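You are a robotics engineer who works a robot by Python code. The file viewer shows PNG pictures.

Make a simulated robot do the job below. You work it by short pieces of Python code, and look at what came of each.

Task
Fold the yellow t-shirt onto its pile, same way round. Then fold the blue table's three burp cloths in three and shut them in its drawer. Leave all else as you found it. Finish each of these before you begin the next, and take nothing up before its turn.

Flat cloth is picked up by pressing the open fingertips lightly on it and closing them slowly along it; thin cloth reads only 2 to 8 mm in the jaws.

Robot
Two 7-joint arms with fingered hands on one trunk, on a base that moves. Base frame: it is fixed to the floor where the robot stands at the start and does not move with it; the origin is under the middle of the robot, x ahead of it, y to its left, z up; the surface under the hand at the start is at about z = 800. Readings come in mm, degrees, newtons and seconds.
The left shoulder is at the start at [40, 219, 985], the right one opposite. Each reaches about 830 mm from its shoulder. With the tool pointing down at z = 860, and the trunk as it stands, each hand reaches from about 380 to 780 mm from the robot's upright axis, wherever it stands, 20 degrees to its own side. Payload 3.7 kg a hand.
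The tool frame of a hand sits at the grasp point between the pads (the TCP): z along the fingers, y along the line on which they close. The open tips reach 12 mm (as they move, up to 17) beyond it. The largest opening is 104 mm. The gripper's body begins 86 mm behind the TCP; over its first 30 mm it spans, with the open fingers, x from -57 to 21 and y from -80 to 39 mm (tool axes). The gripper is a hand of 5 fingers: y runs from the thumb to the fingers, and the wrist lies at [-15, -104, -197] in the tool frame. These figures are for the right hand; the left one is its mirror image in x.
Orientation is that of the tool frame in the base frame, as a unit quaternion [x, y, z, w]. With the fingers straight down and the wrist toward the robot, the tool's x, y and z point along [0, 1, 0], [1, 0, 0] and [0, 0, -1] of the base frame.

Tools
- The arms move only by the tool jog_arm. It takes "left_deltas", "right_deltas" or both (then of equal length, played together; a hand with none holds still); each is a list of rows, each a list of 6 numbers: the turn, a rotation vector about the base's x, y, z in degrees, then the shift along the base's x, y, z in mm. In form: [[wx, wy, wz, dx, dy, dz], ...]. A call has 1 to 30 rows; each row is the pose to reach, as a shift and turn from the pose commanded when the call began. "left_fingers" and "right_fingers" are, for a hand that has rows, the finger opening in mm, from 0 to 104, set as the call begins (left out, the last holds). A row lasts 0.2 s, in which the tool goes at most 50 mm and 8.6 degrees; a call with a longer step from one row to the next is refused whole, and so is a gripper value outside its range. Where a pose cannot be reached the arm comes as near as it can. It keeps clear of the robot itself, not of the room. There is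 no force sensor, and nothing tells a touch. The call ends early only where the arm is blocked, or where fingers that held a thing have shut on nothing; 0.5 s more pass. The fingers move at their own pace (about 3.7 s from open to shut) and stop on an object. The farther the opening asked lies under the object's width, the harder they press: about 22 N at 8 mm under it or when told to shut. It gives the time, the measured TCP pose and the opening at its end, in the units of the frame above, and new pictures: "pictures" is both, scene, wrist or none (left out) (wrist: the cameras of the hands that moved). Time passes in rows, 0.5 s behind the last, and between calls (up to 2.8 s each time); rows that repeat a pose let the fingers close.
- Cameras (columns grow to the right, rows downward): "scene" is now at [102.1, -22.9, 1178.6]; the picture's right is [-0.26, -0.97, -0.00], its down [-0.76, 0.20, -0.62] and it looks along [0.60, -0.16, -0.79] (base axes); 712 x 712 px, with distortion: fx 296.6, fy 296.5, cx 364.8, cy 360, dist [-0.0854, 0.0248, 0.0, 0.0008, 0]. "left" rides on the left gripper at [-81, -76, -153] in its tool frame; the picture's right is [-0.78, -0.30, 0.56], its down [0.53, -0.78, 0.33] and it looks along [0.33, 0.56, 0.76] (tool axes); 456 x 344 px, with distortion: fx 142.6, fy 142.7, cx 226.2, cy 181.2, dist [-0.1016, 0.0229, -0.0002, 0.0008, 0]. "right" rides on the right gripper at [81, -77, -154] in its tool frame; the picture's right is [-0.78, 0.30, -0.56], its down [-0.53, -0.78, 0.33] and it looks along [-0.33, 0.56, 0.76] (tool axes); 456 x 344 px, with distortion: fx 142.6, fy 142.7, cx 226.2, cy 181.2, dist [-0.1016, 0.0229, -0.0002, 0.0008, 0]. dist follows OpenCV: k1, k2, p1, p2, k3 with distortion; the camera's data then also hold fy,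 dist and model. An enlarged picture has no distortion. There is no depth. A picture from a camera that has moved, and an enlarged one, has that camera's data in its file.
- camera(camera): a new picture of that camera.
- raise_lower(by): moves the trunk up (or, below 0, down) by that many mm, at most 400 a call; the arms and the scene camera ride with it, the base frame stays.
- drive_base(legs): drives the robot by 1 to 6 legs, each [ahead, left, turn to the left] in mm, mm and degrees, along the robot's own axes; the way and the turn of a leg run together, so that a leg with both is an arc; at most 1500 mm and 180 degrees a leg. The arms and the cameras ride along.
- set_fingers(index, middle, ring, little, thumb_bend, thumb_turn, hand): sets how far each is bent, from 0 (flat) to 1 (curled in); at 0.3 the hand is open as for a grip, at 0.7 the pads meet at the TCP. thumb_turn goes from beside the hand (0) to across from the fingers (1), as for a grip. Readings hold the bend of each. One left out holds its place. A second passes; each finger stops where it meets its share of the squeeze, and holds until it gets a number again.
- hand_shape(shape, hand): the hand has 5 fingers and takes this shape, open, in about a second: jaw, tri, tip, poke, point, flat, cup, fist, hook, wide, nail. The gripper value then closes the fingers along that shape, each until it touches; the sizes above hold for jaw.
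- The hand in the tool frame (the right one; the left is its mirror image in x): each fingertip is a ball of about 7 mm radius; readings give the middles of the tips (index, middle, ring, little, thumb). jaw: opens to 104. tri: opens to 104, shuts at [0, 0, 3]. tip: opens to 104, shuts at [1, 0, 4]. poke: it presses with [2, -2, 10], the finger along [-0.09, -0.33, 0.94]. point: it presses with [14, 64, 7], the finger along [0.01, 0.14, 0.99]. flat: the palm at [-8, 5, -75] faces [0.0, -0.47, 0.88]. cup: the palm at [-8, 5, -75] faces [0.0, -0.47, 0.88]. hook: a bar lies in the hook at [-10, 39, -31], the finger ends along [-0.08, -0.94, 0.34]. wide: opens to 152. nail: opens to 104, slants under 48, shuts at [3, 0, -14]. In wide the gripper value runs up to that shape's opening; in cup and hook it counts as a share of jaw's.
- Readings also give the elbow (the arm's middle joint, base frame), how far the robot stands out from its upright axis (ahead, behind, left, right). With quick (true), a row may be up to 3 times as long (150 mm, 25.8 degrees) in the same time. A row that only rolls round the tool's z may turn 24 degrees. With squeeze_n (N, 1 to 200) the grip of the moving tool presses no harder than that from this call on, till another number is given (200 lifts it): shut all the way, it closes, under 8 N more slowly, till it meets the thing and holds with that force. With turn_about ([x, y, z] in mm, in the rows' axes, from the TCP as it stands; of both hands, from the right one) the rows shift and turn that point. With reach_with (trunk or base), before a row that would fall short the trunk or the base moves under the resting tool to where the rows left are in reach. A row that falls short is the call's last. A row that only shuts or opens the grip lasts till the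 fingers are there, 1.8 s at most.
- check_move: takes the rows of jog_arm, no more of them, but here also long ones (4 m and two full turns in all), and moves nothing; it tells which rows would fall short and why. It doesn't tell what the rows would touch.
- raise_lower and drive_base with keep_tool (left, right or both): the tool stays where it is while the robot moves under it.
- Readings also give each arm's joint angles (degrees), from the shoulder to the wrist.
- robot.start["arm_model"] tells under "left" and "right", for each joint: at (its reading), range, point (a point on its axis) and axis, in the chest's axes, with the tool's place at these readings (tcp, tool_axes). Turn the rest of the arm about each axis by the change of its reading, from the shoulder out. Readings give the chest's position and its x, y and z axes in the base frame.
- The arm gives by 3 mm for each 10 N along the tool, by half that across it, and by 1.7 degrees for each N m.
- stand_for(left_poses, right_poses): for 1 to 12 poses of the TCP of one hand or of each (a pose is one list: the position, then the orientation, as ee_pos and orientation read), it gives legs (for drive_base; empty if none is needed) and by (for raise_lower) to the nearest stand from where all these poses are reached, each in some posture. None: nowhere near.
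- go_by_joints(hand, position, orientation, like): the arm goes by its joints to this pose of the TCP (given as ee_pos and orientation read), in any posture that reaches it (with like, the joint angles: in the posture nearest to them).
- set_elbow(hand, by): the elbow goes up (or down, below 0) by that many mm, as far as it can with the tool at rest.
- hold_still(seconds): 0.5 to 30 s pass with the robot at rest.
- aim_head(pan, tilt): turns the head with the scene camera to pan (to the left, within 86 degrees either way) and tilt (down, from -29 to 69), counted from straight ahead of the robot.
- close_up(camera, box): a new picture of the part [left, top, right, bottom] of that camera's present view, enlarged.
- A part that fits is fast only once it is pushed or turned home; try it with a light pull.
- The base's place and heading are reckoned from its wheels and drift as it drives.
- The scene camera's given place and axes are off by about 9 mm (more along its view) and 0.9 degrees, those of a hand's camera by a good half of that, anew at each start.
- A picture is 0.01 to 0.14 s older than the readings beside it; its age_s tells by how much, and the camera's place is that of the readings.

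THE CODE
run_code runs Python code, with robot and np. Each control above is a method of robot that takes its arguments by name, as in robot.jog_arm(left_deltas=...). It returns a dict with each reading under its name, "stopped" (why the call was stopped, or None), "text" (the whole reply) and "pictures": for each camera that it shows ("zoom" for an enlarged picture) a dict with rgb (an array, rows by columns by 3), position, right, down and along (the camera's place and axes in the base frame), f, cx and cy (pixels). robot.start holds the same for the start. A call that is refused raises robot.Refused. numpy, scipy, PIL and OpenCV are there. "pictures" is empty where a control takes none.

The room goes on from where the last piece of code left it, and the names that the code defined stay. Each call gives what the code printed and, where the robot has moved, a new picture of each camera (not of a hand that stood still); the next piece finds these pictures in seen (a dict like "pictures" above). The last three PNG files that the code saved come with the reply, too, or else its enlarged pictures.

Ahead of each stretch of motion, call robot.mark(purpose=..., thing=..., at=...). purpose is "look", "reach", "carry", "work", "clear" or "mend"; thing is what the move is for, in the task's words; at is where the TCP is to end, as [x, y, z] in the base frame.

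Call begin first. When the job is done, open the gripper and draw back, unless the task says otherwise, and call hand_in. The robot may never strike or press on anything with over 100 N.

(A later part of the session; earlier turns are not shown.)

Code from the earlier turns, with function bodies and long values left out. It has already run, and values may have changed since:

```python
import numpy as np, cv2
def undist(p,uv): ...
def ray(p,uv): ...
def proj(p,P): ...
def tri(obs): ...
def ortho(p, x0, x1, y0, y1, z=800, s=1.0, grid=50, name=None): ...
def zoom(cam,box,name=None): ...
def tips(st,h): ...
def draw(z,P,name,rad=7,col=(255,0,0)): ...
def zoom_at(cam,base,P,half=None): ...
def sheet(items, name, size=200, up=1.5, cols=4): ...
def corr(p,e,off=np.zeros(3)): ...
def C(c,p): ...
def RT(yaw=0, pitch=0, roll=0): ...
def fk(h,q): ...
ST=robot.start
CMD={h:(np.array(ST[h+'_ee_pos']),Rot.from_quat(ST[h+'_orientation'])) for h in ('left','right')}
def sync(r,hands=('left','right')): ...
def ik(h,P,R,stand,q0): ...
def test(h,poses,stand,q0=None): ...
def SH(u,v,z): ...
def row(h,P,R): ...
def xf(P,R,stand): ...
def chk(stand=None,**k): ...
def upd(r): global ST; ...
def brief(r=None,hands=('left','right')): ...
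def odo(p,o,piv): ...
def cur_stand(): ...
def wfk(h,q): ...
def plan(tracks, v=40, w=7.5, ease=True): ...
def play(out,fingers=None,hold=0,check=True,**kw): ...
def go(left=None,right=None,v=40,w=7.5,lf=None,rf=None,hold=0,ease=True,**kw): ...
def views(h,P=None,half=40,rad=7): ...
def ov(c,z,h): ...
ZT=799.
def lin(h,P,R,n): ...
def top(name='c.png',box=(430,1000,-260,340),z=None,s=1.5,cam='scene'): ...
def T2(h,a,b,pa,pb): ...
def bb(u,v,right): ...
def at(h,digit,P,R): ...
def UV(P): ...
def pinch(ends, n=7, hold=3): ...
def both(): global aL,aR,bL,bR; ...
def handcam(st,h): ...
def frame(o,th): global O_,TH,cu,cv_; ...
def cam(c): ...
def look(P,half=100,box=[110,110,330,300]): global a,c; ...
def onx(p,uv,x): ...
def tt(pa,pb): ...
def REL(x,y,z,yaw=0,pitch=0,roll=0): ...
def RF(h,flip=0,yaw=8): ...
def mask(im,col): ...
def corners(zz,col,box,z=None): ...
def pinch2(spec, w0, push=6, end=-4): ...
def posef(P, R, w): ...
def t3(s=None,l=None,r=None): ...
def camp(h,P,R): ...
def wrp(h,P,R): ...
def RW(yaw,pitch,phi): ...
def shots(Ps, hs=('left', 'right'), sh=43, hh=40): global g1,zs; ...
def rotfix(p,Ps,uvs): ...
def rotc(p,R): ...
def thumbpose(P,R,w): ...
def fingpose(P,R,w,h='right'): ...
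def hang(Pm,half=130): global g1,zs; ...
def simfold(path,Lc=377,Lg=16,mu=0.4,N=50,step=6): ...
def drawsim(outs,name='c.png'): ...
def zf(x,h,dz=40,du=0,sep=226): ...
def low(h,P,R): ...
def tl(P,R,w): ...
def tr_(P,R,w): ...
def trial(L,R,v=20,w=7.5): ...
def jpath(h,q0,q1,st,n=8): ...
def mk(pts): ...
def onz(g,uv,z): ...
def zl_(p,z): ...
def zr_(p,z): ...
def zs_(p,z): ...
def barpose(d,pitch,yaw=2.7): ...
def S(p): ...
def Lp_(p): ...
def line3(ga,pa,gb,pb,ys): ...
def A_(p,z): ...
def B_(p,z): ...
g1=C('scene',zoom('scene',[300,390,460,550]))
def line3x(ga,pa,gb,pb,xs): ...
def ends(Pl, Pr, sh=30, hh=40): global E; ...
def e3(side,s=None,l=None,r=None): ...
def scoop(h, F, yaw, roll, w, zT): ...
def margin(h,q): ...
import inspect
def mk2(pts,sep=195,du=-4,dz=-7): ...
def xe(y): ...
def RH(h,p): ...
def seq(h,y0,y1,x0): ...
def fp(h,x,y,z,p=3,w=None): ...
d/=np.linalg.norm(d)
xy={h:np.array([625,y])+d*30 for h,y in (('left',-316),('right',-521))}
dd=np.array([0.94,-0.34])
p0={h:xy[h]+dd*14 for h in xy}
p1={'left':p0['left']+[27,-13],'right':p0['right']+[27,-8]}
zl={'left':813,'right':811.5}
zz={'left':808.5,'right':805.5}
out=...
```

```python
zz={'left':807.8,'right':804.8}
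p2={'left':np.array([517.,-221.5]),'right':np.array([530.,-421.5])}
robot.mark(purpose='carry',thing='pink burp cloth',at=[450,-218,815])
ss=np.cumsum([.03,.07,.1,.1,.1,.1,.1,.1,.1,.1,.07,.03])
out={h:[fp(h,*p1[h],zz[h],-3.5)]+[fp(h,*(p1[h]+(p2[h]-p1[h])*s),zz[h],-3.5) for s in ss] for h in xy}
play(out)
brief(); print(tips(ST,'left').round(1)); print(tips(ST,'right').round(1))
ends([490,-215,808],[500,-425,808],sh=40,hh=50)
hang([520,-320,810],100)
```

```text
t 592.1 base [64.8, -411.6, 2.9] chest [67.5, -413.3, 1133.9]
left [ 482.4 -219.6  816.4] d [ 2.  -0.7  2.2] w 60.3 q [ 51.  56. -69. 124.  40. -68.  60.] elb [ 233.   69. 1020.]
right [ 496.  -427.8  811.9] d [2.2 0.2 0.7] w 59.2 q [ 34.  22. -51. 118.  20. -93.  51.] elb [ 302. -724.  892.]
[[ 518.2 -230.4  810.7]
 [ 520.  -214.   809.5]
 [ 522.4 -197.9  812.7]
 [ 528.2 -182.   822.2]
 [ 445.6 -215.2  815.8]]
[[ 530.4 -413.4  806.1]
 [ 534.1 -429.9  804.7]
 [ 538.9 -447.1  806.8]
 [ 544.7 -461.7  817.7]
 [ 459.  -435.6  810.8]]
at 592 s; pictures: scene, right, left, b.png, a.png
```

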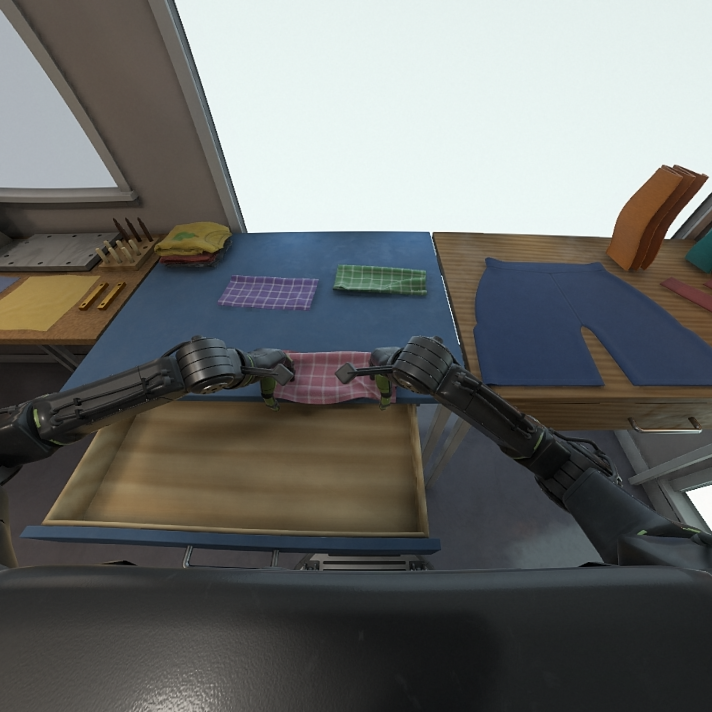

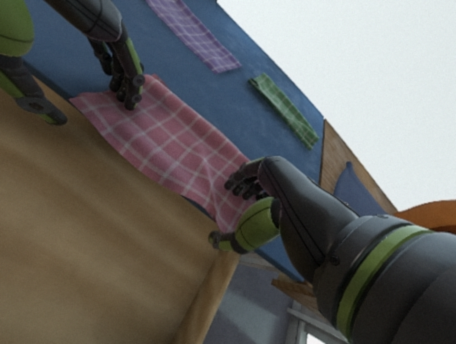

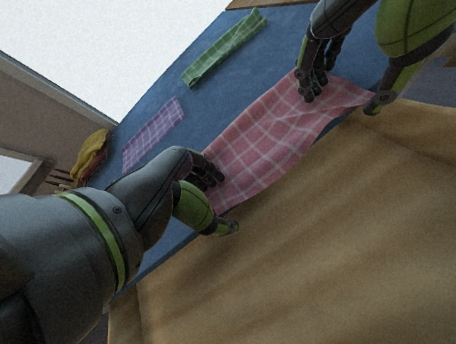

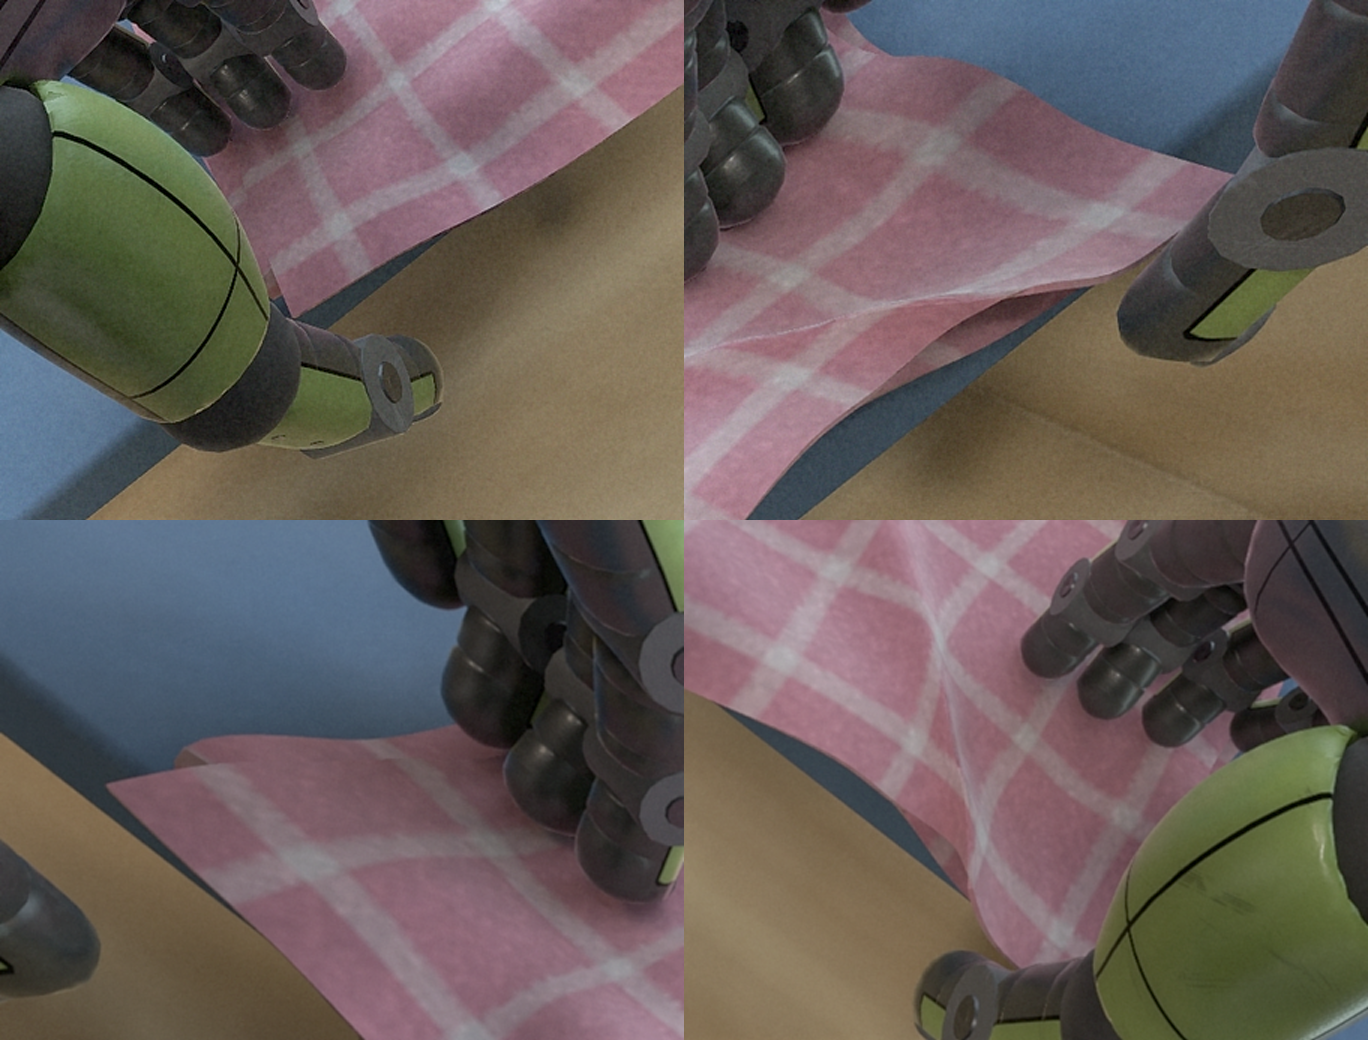

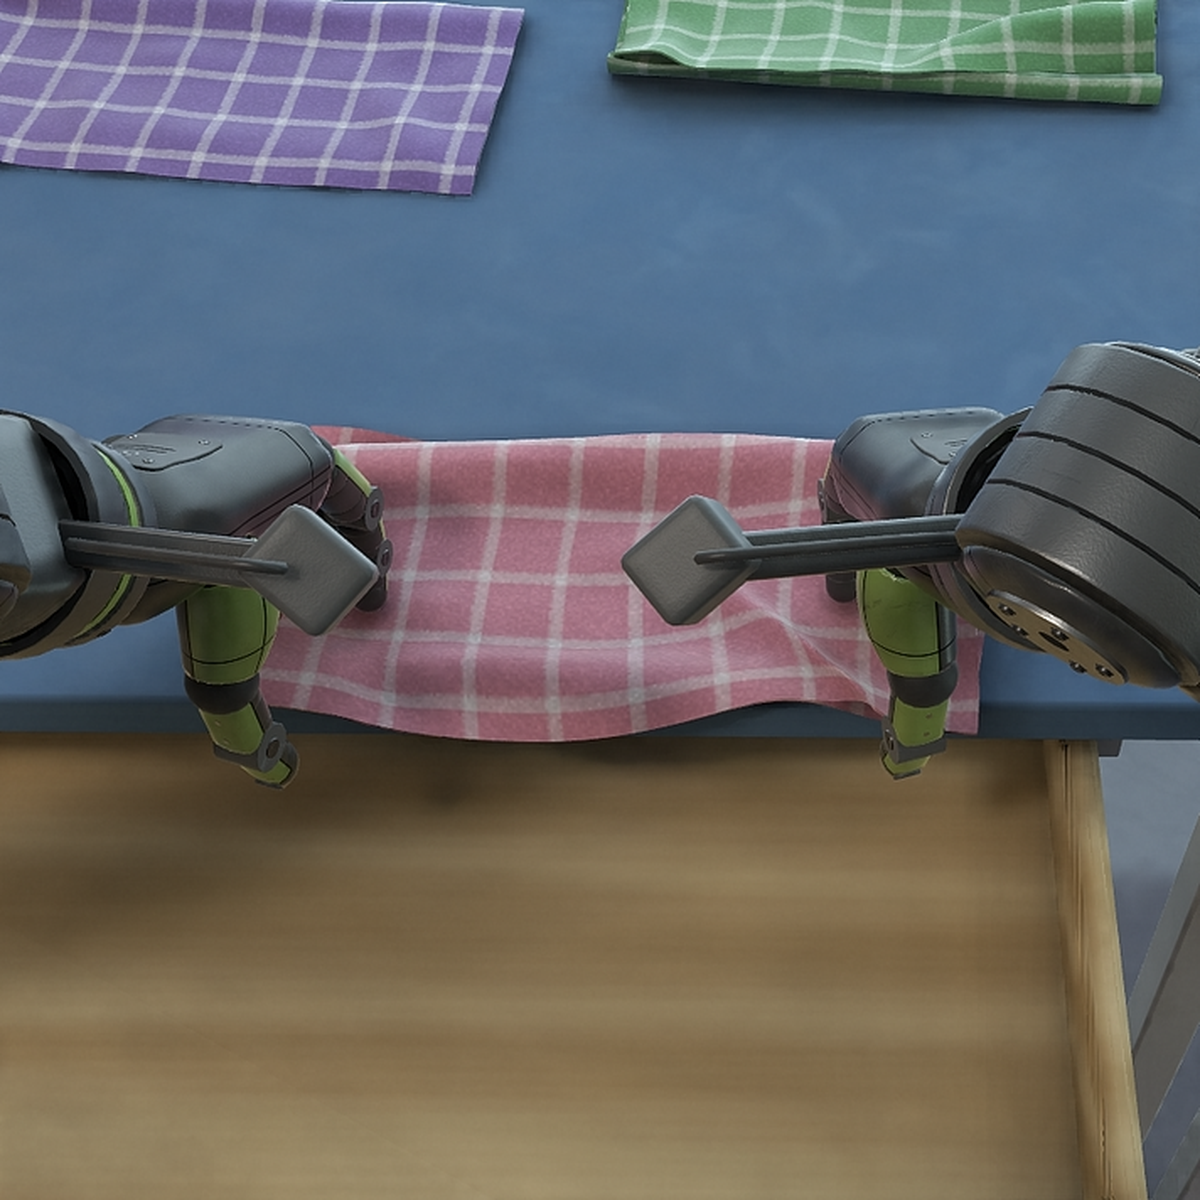

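```python
for p,z in [((368,596),11),((842,586),10),((100,697),0),((1050,702),0),((150,731),-23),((1050,738),-23),((262,705),10),((978,735),8),((790,702),8),((276,765),16),((900,758),14)]: print(p,np.round(zs_(p,ZT+z),1))
def bz(k,p,z):
    # point in b.png of ends() -> plane z
    off={'ll':(0,0),'lr':(684,0),'rl':(0,520),'rr':(684,520)}[k]
    return onz(E[k],(np.array(p)-off+.5)/1.5-.5,z)
print('ll',bz('ll',(40,497),ZT).round(1),bz('ll',(130,432),ZT).round(1),'idx',bz('ll',(315,60),ZT+11).round(1),'fold',bz('ll',(275,290),ZT+6).round(1))
print('lr',bz('lr',(1180,135),ZT).round(1),bz('lr',(1250,88),ZT).round(1),'mid',bz('lr',(745,185),ZT+10).round(1),'fold',bz('lr',(980,350),ZT+4).round(1))
print('rl',bz('rl',(10,665),ZT).round(1),bz('rl',(120,752),ZT).round(1),'idx',bz('rl',(625,860),ZT+11).round(1),'fold',bz('rl',(178,760),ZT+6).round(1))
```

```text
(368, 596) [ 516.7 -232.5  810. ]
(842, 586) [ 531.2 -406.1  809. ]
(100, 697) [ 475.4 -141.8  799. ]
(1050, 702) [ 491.5 -482.3  799. ]
(150, 731) [ 475.5 -153.2  776. ]
(1050, 738) [ 490.3 -484.8  776. ]
(262, 705) [ 469.4 -204.7  809. ]
(978, 735) [ 471.9 -455.7  807. ]
(790, 702) [ 481.7 -389.7  807. ]
(276, 765) [ 442.9 -217.6  815. ]
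(900, 758) [ 458.  -428.6  813. ]
ll [ 476.6 -114.8  799. ] [ 476.5 -144.7  799. ] idx [ 519.6 -231.4  810. ] fold [ 480.7 -196.1  805. ]
lr [ 492.1 -462.7  799. ] [ 491.3 -473.2  799. ] mid [ 533.6 -419.7  809. ] fold [ 480.4 -415.8  803. ]
rl [ 476.3 -176.9  799. ] [ 477.  -193.4  799. ] idx [ 515.1 -242.9  810. ] fold [ 479.6 -202.6  805. ]
at 592 s; pictures: none, as the robot has not moved
```

```python
p3={'left':p2['left']+[-33,0],'right':p2['right']+[-31,0]}
zz={'left':808.5,'right':804.8}
out={h:[fp(h,*(p2[h]+(p3[h]-p2[h])*s),zz[h],-3.5) for s in (.15,.45,.75,.93,1)] for h in xy}
play(out)
dzh={'left':0,'right':-3}
robot.mark(purpose='reach',thing='pink burp cloth',at=[470,-220,812])
out={}
for h in xy:
    L=[]
    for k,(p,z,dx) in enumerate([(-1,816,0),(5,821,0),(12,824,1),(19,826,2),(26,827,3),(33,827,4),(40,827,5),(46,827,6),(50,827,6)]):
        w=min(76,60+5.2*max(k-0.3,0))
        L.append(fp(h,p3[h][0]+dx,p3[h][1],z+dzh[h],p,w))
    out[h]=L
play(out,{'left':76,'right':76})
brief(); print(tips(ST,'left').round(1)); print(tips(ST,'right').round(1))
ends([455,-215,790],[462,-425,790],sh=40,hh=55)
hang([500,-320,800],100)
```

```text
t 596.8 base [64.8, -411.6, 2.9] chest [66.8, -413.1, 1133.4]
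left [ 458.4 -220.5  795.2] d [ 0.5 -1.1 -0. ] w 76.4 q [ 12.  60. -71. 122. -71. -55. 117.] elb [123.  74. 963.]
right [ 475.  -427.2  792. ] d [ 1.7 -0.3 -0.2] w 74.8 q [  7.  32. -66. 117. -67. -54.  92.] elb [ 171. -783.  860.]
[[ 489.3 -230.8  827.2]
 [ 491.9 -214.3  826.8]
 [ 492.9 -196.7  828.3]
 [ 486.  -180.3  837.5]
 [ 431.2 -218.3  758.5]]
[[ 504.  -414.6  824. ]
 [ 509.  -430.3  823.5]
 [ 510.8 -448.1  825.3]
 [ 503.9 -464.2  830.7]
 [ 449.4 -432.8  754.3]]
at 597 s; pictures: scene, right, left, b.png, a.png
```

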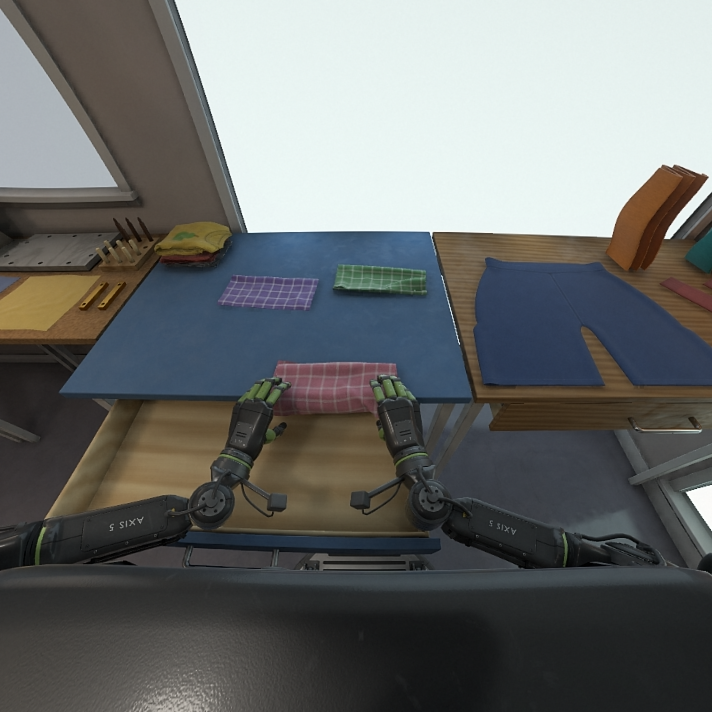

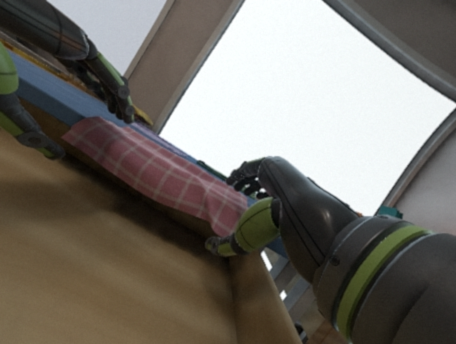

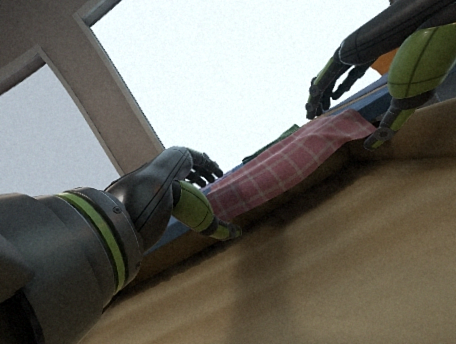

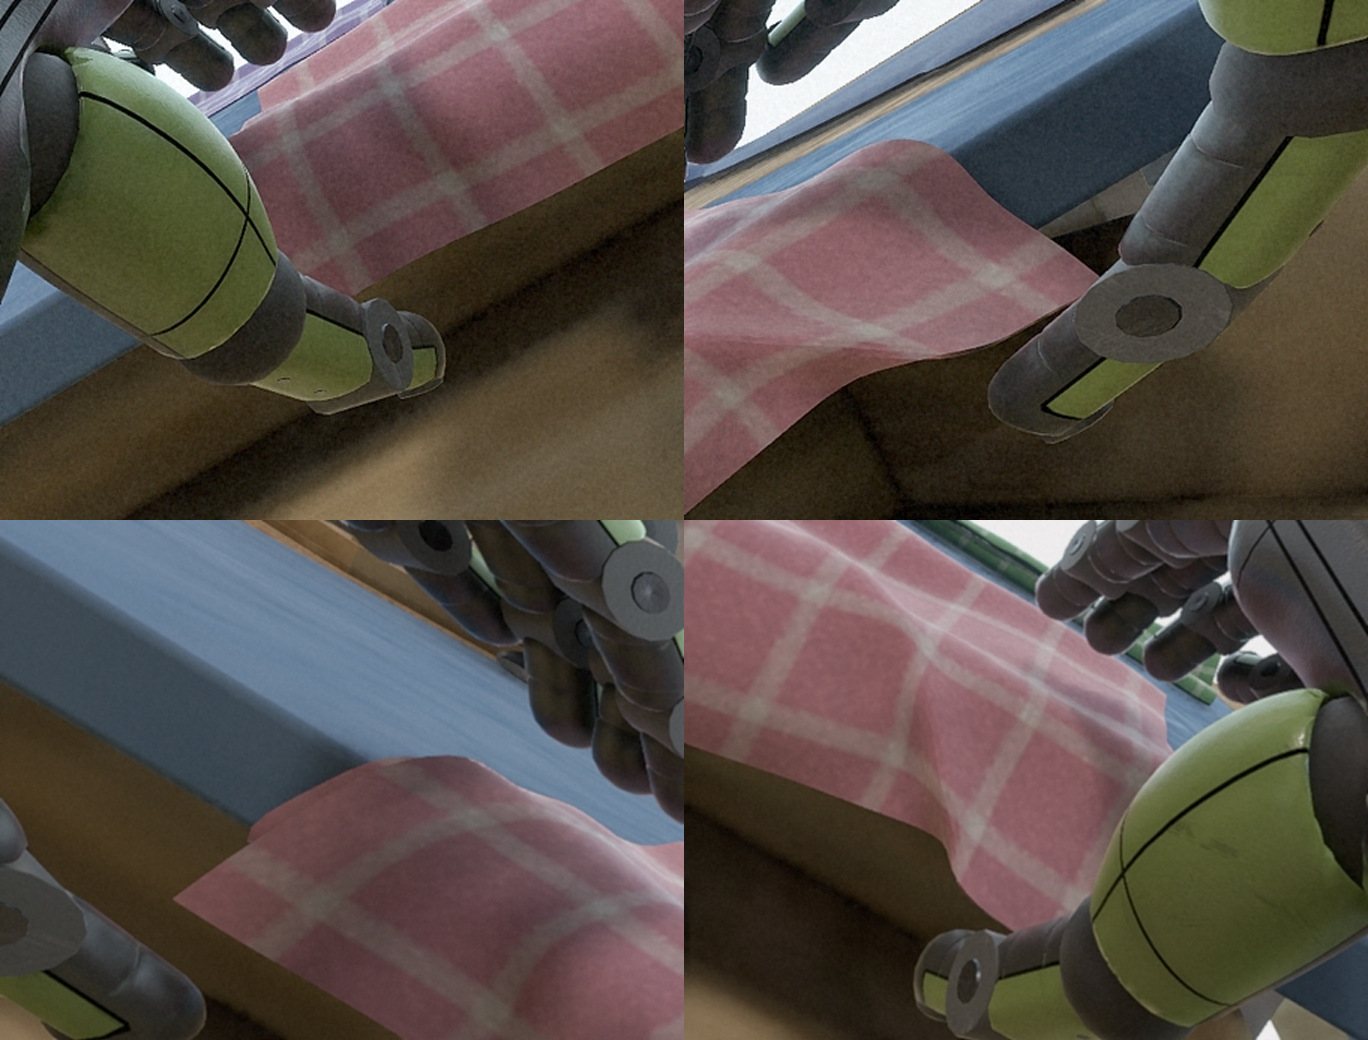

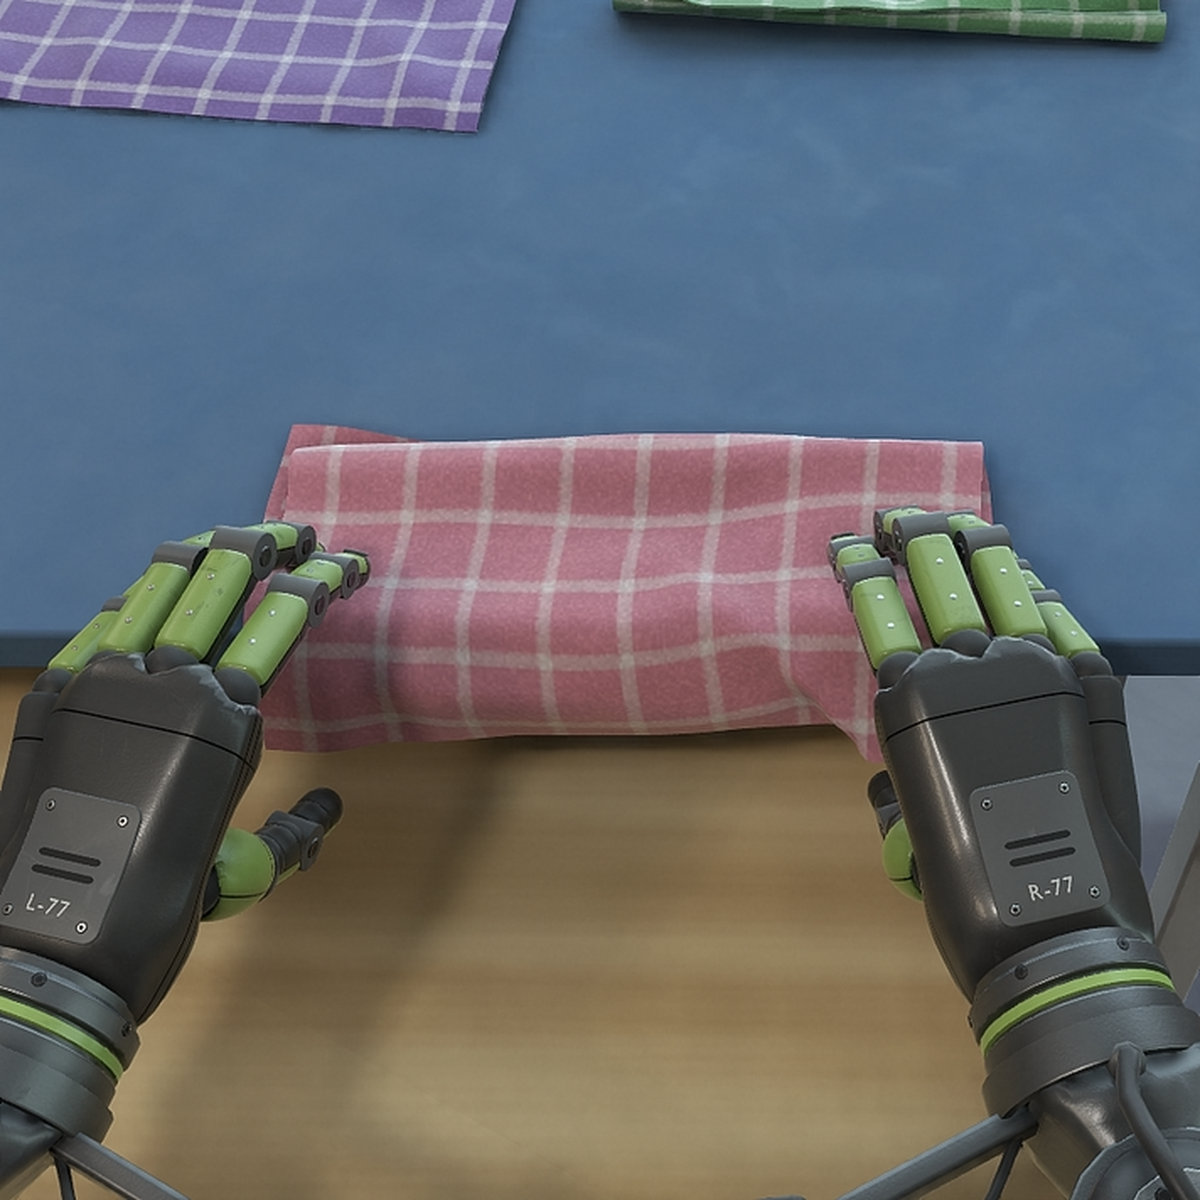

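```python
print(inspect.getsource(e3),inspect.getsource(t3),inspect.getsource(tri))
def bp(k,p):
    off={'ll':(0,0),'lr':(684,0),'rl':(0,520),'rr':(684,520)}[k]
    return (np.array(p)-off+.5)/1.5-.5
def sp(p): return (np.array(p)+.5)*712/1200-.5
def T(**k):
    obs=[(g1,sp(p)) if c=='s' else (E[c],bp(c,p)) for c,p in k.items()]
    return obs
globals()['TT']=T
```

```text
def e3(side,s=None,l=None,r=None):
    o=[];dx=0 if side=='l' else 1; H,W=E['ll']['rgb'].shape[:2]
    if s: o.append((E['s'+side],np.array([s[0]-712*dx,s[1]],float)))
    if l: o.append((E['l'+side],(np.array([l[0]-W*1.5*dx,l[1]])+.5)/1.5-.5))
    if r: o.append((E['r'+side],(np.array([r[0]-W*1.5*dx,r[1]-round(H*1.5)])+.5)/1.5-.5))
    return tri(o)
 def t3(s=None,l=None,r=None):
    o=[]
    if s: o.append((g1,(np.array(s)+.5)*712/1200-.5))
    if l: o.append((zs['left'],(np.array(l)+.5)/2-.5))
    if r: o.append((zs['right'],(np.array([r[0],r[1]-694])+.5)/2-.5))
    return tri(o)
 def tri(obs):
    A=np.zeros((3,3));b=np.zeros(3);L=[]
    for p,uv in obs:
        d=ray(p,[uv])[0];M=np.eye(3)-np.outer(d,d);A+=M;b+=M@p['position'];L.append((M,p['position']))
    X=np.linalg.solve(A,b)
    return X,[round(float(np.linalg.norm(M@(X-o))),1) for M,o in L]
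at 597 s; pictures: none, as the robot has not moved
```

```python
print('L cross11',tri(TT(ll=(340,243),rl=(325,908),s=(307,725))))
print('L cross12',tri(TT(ll=(453,182),s=(387,716))))
print('L cross21',tri(TT(ll=(292,137),rl=(465,815),s=(301,652))))
print('L thumb',tri(TT(ll=(412,350),rl=(162,1000),s=(322,807))), tips(ST,'left')[4].round(1))
print('R cross1',tri(TT(lr=(1000,272),rr=(1075,908))))
print('R cross2',tri(TT(lr=(870,333),rr=(968,830),s=(860,699))))
print('R thumb',tri(TT(lr=(1030,395),rr=(948,970),s=(886,790))), tips(ST,'right')[4].round(1))
def ony(k,p,y):
    c=E[k]; dv=ray(c,[bp(k,p)])[0]; o=np.array(c['position']); return (o+dv*(y-o[1])/dv[1]).round(1)
print('L corner',ony('rl',(175,899),-199),'fold',ony('rl',(250,835),-197),'thumb',ony('rl',(162,1000),-218))
print('R hem',ony('lr',(945,358),-433),'corner',ony('lr',(1110,280),-460),'thumb',ony('lr',(1030,395),-433),'knuckle',ony('lr',(1148,314),-430))
```

```text
L cross11 (array([ 459.3, -214.7,  773.6]), [5.1, 5.5, 3.4])
L cross12 (array([ 459. , -243. ,  777.1]), [0.2, 0.2])
L cross21 (array([ 473.9, -214.7,  798.7]), [5.2, 5.4, 2.6])
L thumb (array([ 438.2, -220.9,  753.2]), [3.7, 5.1, 4.4]) [ 431.2 -218.3  758.5]
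R cross1 (array([ 482.4, -449.5,  769.5]), [2.7, 2.7])
R cross2 (array([ 474.9, -416.4,  774.9]), [2.2, 3.7, 3.0])
R thumb (array([ 453.3, -424.5,  755. ]), [4.8, 3.2, 2.5]) [ 449.4 -432.8  754.3]
L corner [ 458.6 -199.   758.7] fold [ 465.6 -197.   772.8] thumb [ 447.2 -218.   748.5]
R hem [ 483.3 -433.   762.2] corner [ 477.3 -460.   761. ] thumb [ 470.5 -433.   751.3] knuckle [ 442.2 -430.   764.5]
at 597 s; pictures: none, as the robot has not moved
```

```python
def thp(h,x,y,z,p,w): return thumbpose((x,y,z),RH(h,p),w)
def under(e,yy,dzf,w0=76,pre=None):
    # rows 1: open to 100 and pass under the drooping fold; rows 2: rise and close with the thumb at rest
    A={};B={}
    for h in e:
        t0=CMD[h][0]+CMD[h][1].apply([0,-(w0/2+7),2.3]); x0=t0[0]-e[h]
        pts=[(x0-2,t0[2]-4,49),(x0-2,t0[2]-10,48),(x0+2,743,47),(x0*0.75,740,47),(x0*0.55,739,47),(-15,739,47),(-11,741,47)]
        A[h]=[thp(h,e[h]+x,yy[h],z,p,min(100,w0+5.2*(k+0.7))) for k,(x,z,p) in enumerate(pts)]
        pts=[(-10,747,47),(-11,757,47.5),(-13,768,48),(-14,779,49),(-14,790,50),(-14,800,50),(-13,807,50),(-11,811,50),(-8,812,50),(-7,812,50)]
        pts+= [pts[-1]]*11
        B[h]=[thp(h,e[h]+x,yy[h],z+dzf[h]*min(1,k/6),p,max(4,100-5.2*(k+0.7))) for k,(x,z,p) in enumerate(pts)]
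    return A,B
e={'left':480.,'right':488.5}; yy={'left':-221,'right':-430}
A,B=under(e,yy,{'left':0,'right':-4})
play(A,{'left':100,'right':100})
brief(); print(tips(ST,'left').round(1)); print(tips(ST,'right').round(1))
ends([460,-215,780],[470,-425,780],sh=40,hh=55)
```

```text
t 598.6 base [64.8, -411.6, 2.9] chest [67.2, -413.1, 1133.4]
left [ 507.2 -226.1  783.7] d [ 1.3 -0.8 -0.5] w 94.7 q [ 18.  55. -69. 116. -62. -49. 112.] elb [148.  59. 947.]
right [ 515.2 -422.3  783.5] d [ 1.4 -0.5 -0.7] w 95.5 q [ 12.  30. -63. 112. -58. -51.  88.] elb [ 194. -769.  858.]
[[ 546.2 -237.   823.4]
 [ 550.  -220.8  822.2]
 [ 552.2 -203.2  823.8]
 [ 539.1 -184.7  834.7]
 [ 470.7 -221.8  740.6]]
[[ 552.5 -407.7  821.1]
 [ 558.7 -423.5  821.4]
 [ 561.6 -439.3  823.2]
 [ 552.  -458.8  833.6]
 [ 477.5 -431.   740. ]]
at 599 s; pictures: scene, right, left, a.png, b.png
```

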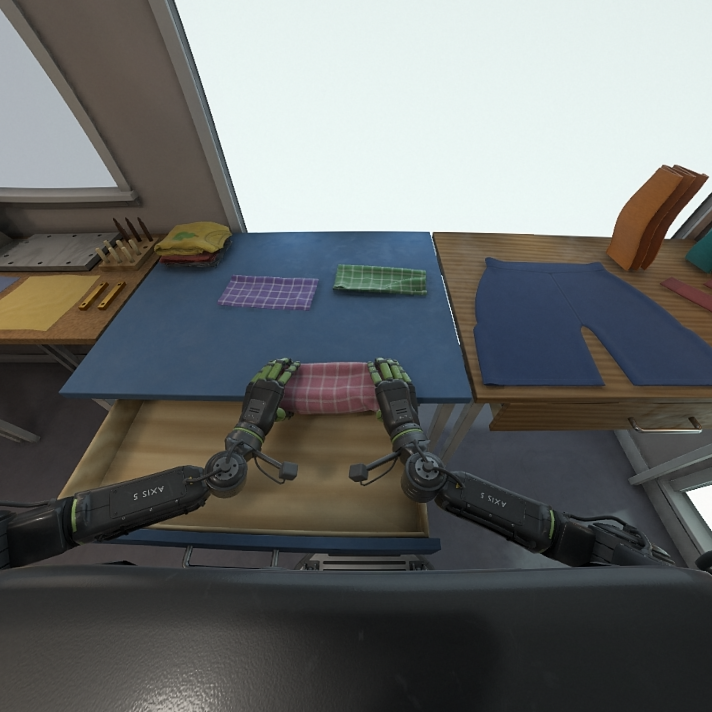

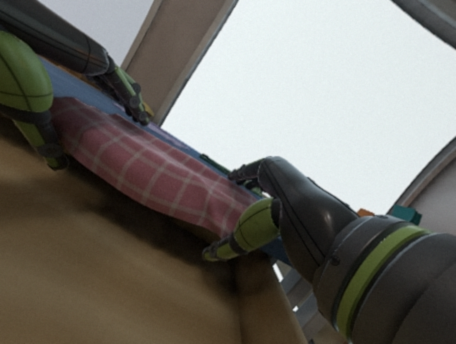

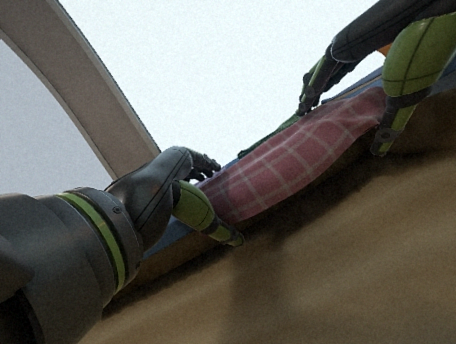

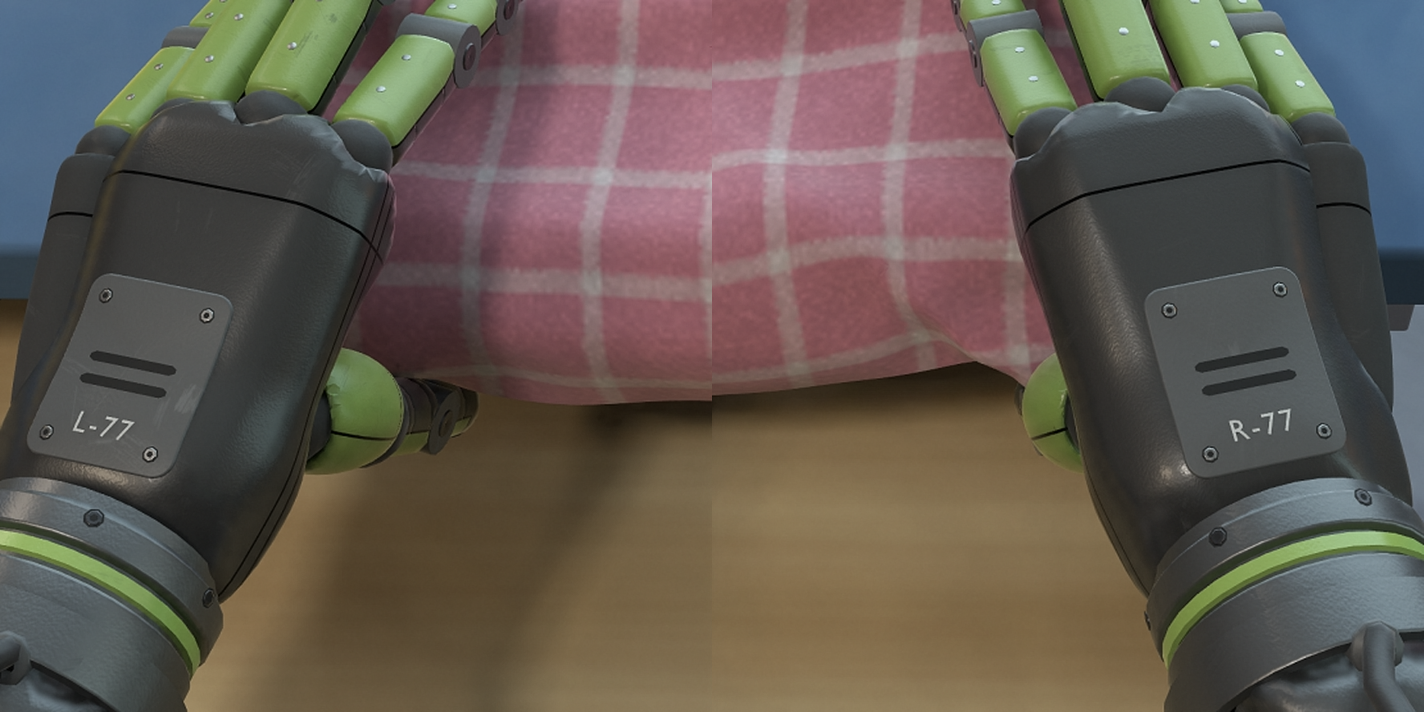

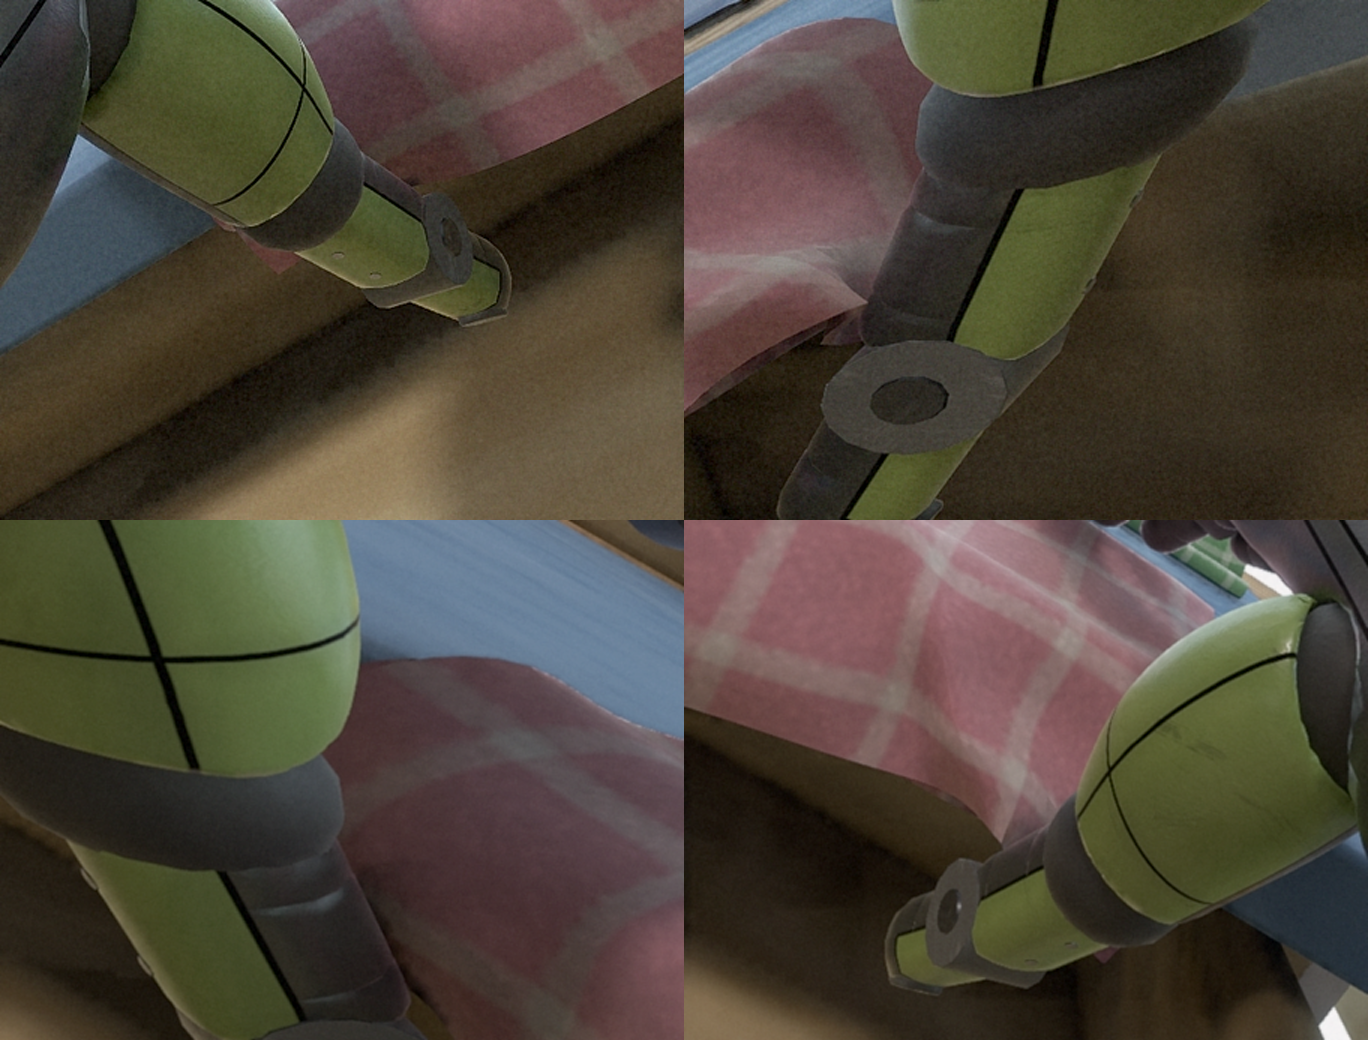

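```python
pts=[(-13,743,47.5),(-16,747,48.5),(-18,752,49.5),(-20,757,50.5),(-21,762,51.5),(-22,766,52)]
out={h:[thp(h,e[h]+x,yy[h],z,p,max(70,100-5.2*(k+0.7))) for k,(x,z,p) in enumerate(pts)] for h in e}
play(out,{'left':70,'right':70})
brief(); print(tips(ST,'left').round(1)); print(tips(ST,'right').round(1))
ends([455,-215,785],[465,-425,785],sh=40,hh=55)
```

```text
t 600.2 base [64.8, -411.6, 2.9] chest [66.7, -413.2, 1133.9]
left [ 483.1 -224.9  800.6] d [ 1.1 -1.2 -0. ] w 71.6 q [ 15.  57. -70. 119. -71. -53. 118.] elb [135.  67. 956.]
right [ 491.7 -425.7  800. ] d [ 1.6 -0.9 -0.6] w 70.6 q [  9.  32. -65. 115. -68. -53.  93.] elb [ 179. -779.  860.]
[[ 510.6 -234.7  830.8]
 [ 513.8 -217.9  831.2]
 [ 514.8 -201.   833.7]
 [ 508.8 -183.7  840.7]
 [ 458.8 -221.7  765.3]]
[[ 518.  -413.   830.1]
 [ 522.6 -429.1  829.9]
 [ 526.5 -447.   832.4]
 [ 520.4 -464.   840.4]
 [ 468.4 -431.   764.3]]
at 600 s; pictures: scene, right, left, a.png, b.png
```

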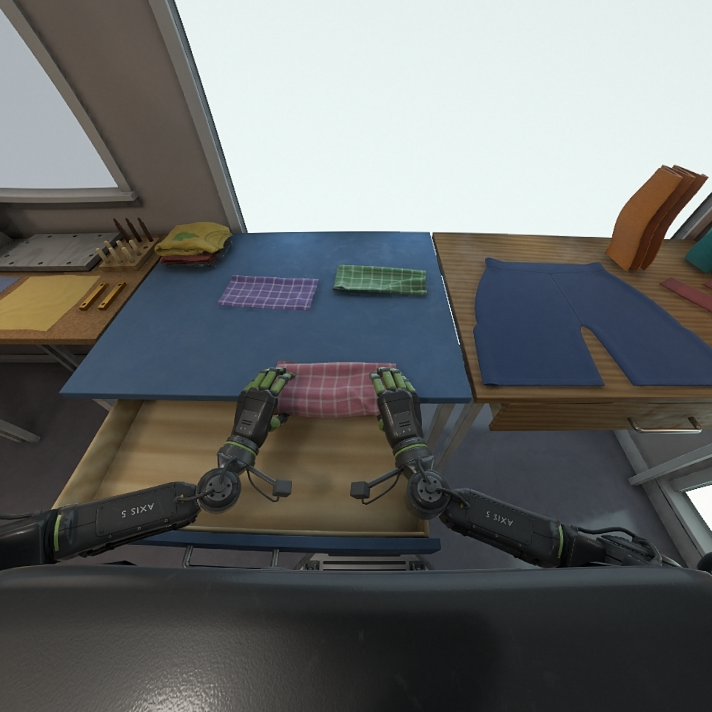

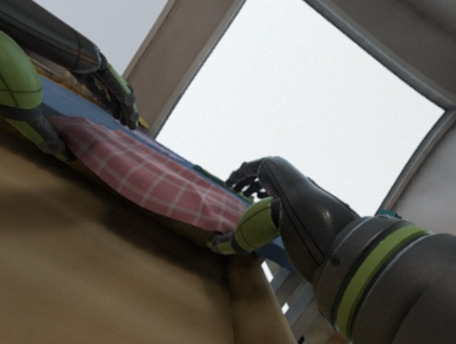

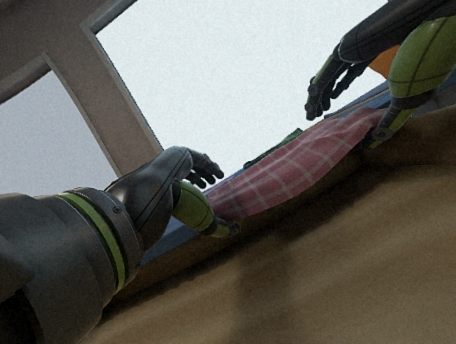

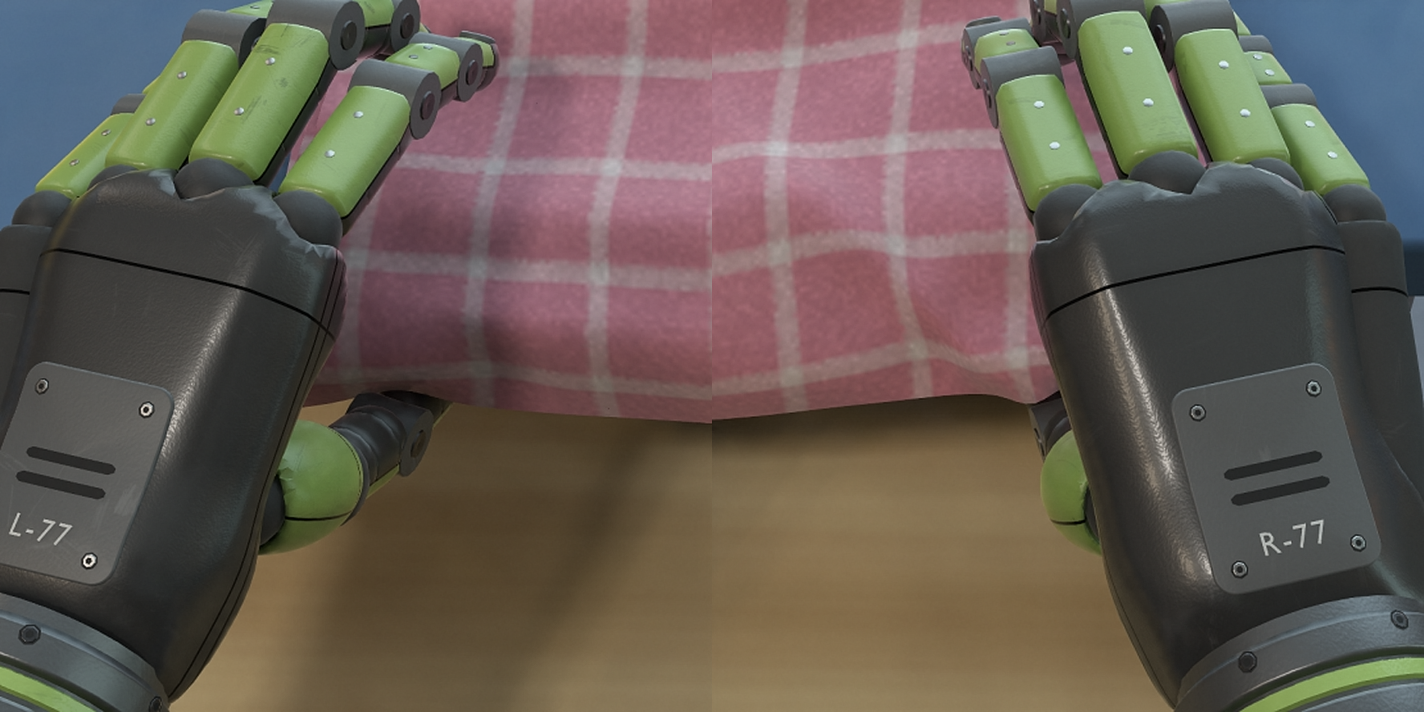

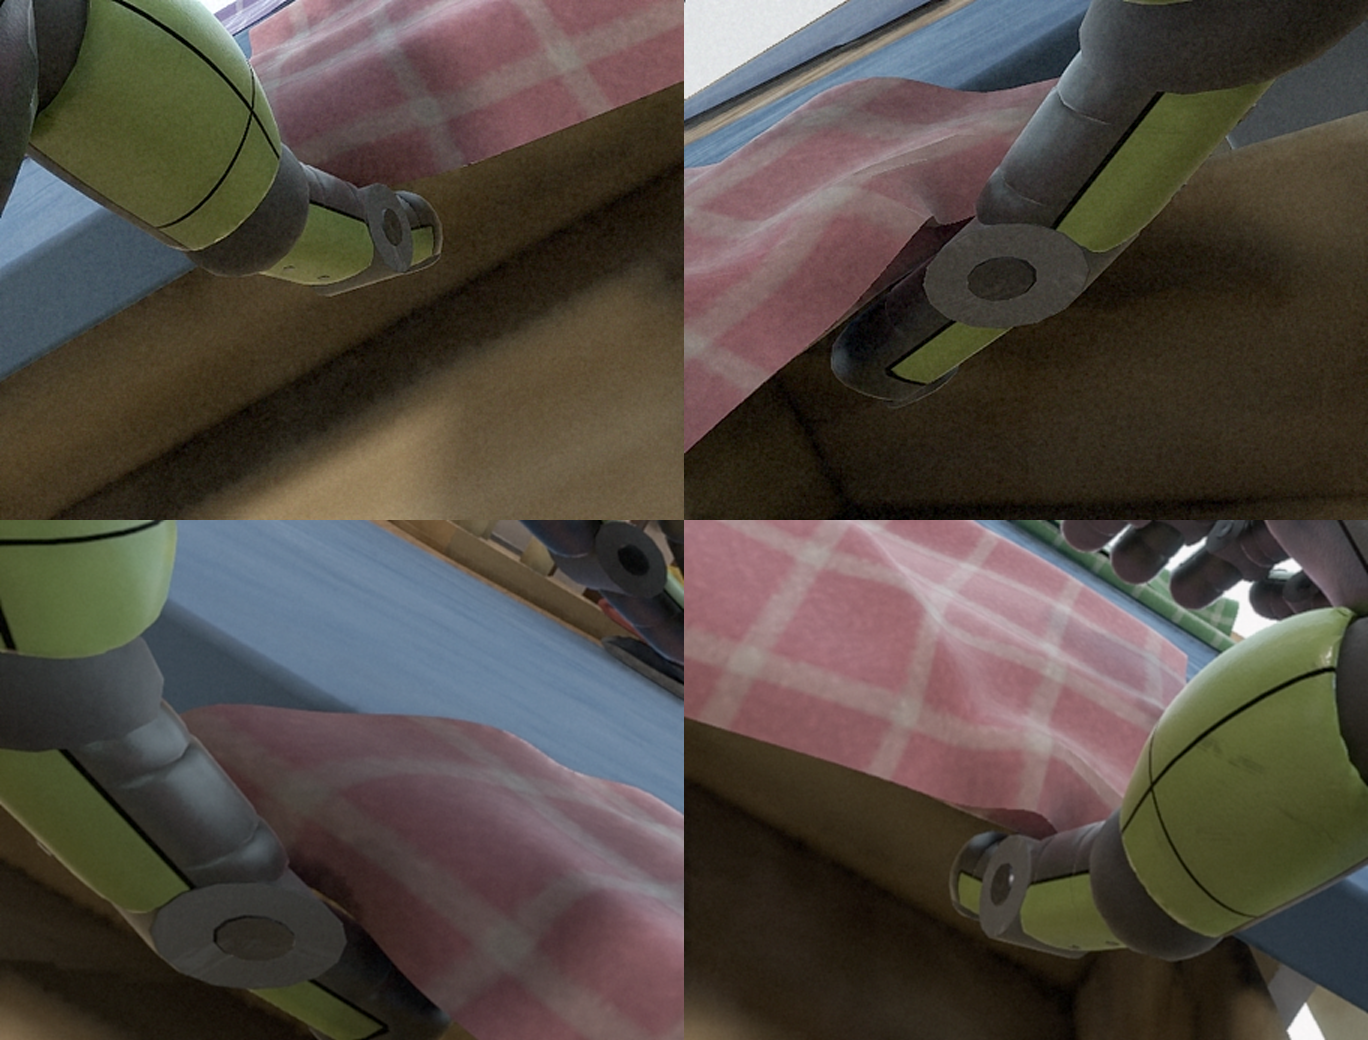

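```python
pts=[(-22,771,52),(-22,779,52),(-21,788,52),(-19,796,52),(-17,803,52),(-15,808,52),(-13,811,52),(-12,812,52)]
dzf={'left':0,'right':-4}
out={h:[thp(h,e[h]+x,yy[h],z+dzf[h]*k/7,p,max(32,70-5.2*(k+0.7))) for k,(x,z,p) in enumerate(pts)] for h in e}
play(out,{'left':32,'right':32})
brief(); print(tips(ST,'left').round(1)); print(tips(ST,'right').round(1))
ends([460,-215,818],[468,-425,815],sh=40,hh=45)
```

```text
t 602.1 base [64.8, -411.6, 2.9] chest [66.8, -413.1, 1133.9]
left [ 480.8 -223.2  831.1] d [ 0.5 -0.9 -0.4] w 32.3 q [ 16.  60. -69. 125. -66. -53. 113.] elb [133.  76. 970.]
right [ 489.9 -428.1  826.5] d [ 1.3 -0.7 -1. ] w 31.5 q [  9.  33. -64. 120. -63. -54.  87.] elb [ 181. -784.  863.]
[[ 497.1 -231.9  847.5]
 [ 499.7 -215.2  846.1]
 [ 500.  -197.9  847.1]
 [ 495.4 -182.6  856.5]
 [ 468.6 -222.2  810.3]]
[[ 505.2 -418.3  842.3]
 [ 509.9 -434.5  842. ]
 [ 513.4 -451.5  843.4]
 [ 508.9 -468.5  851.3]
 [ 478.  -430.9  805.2]]
at 602 s; pictures: scene, right, left, a.png, b.png
```

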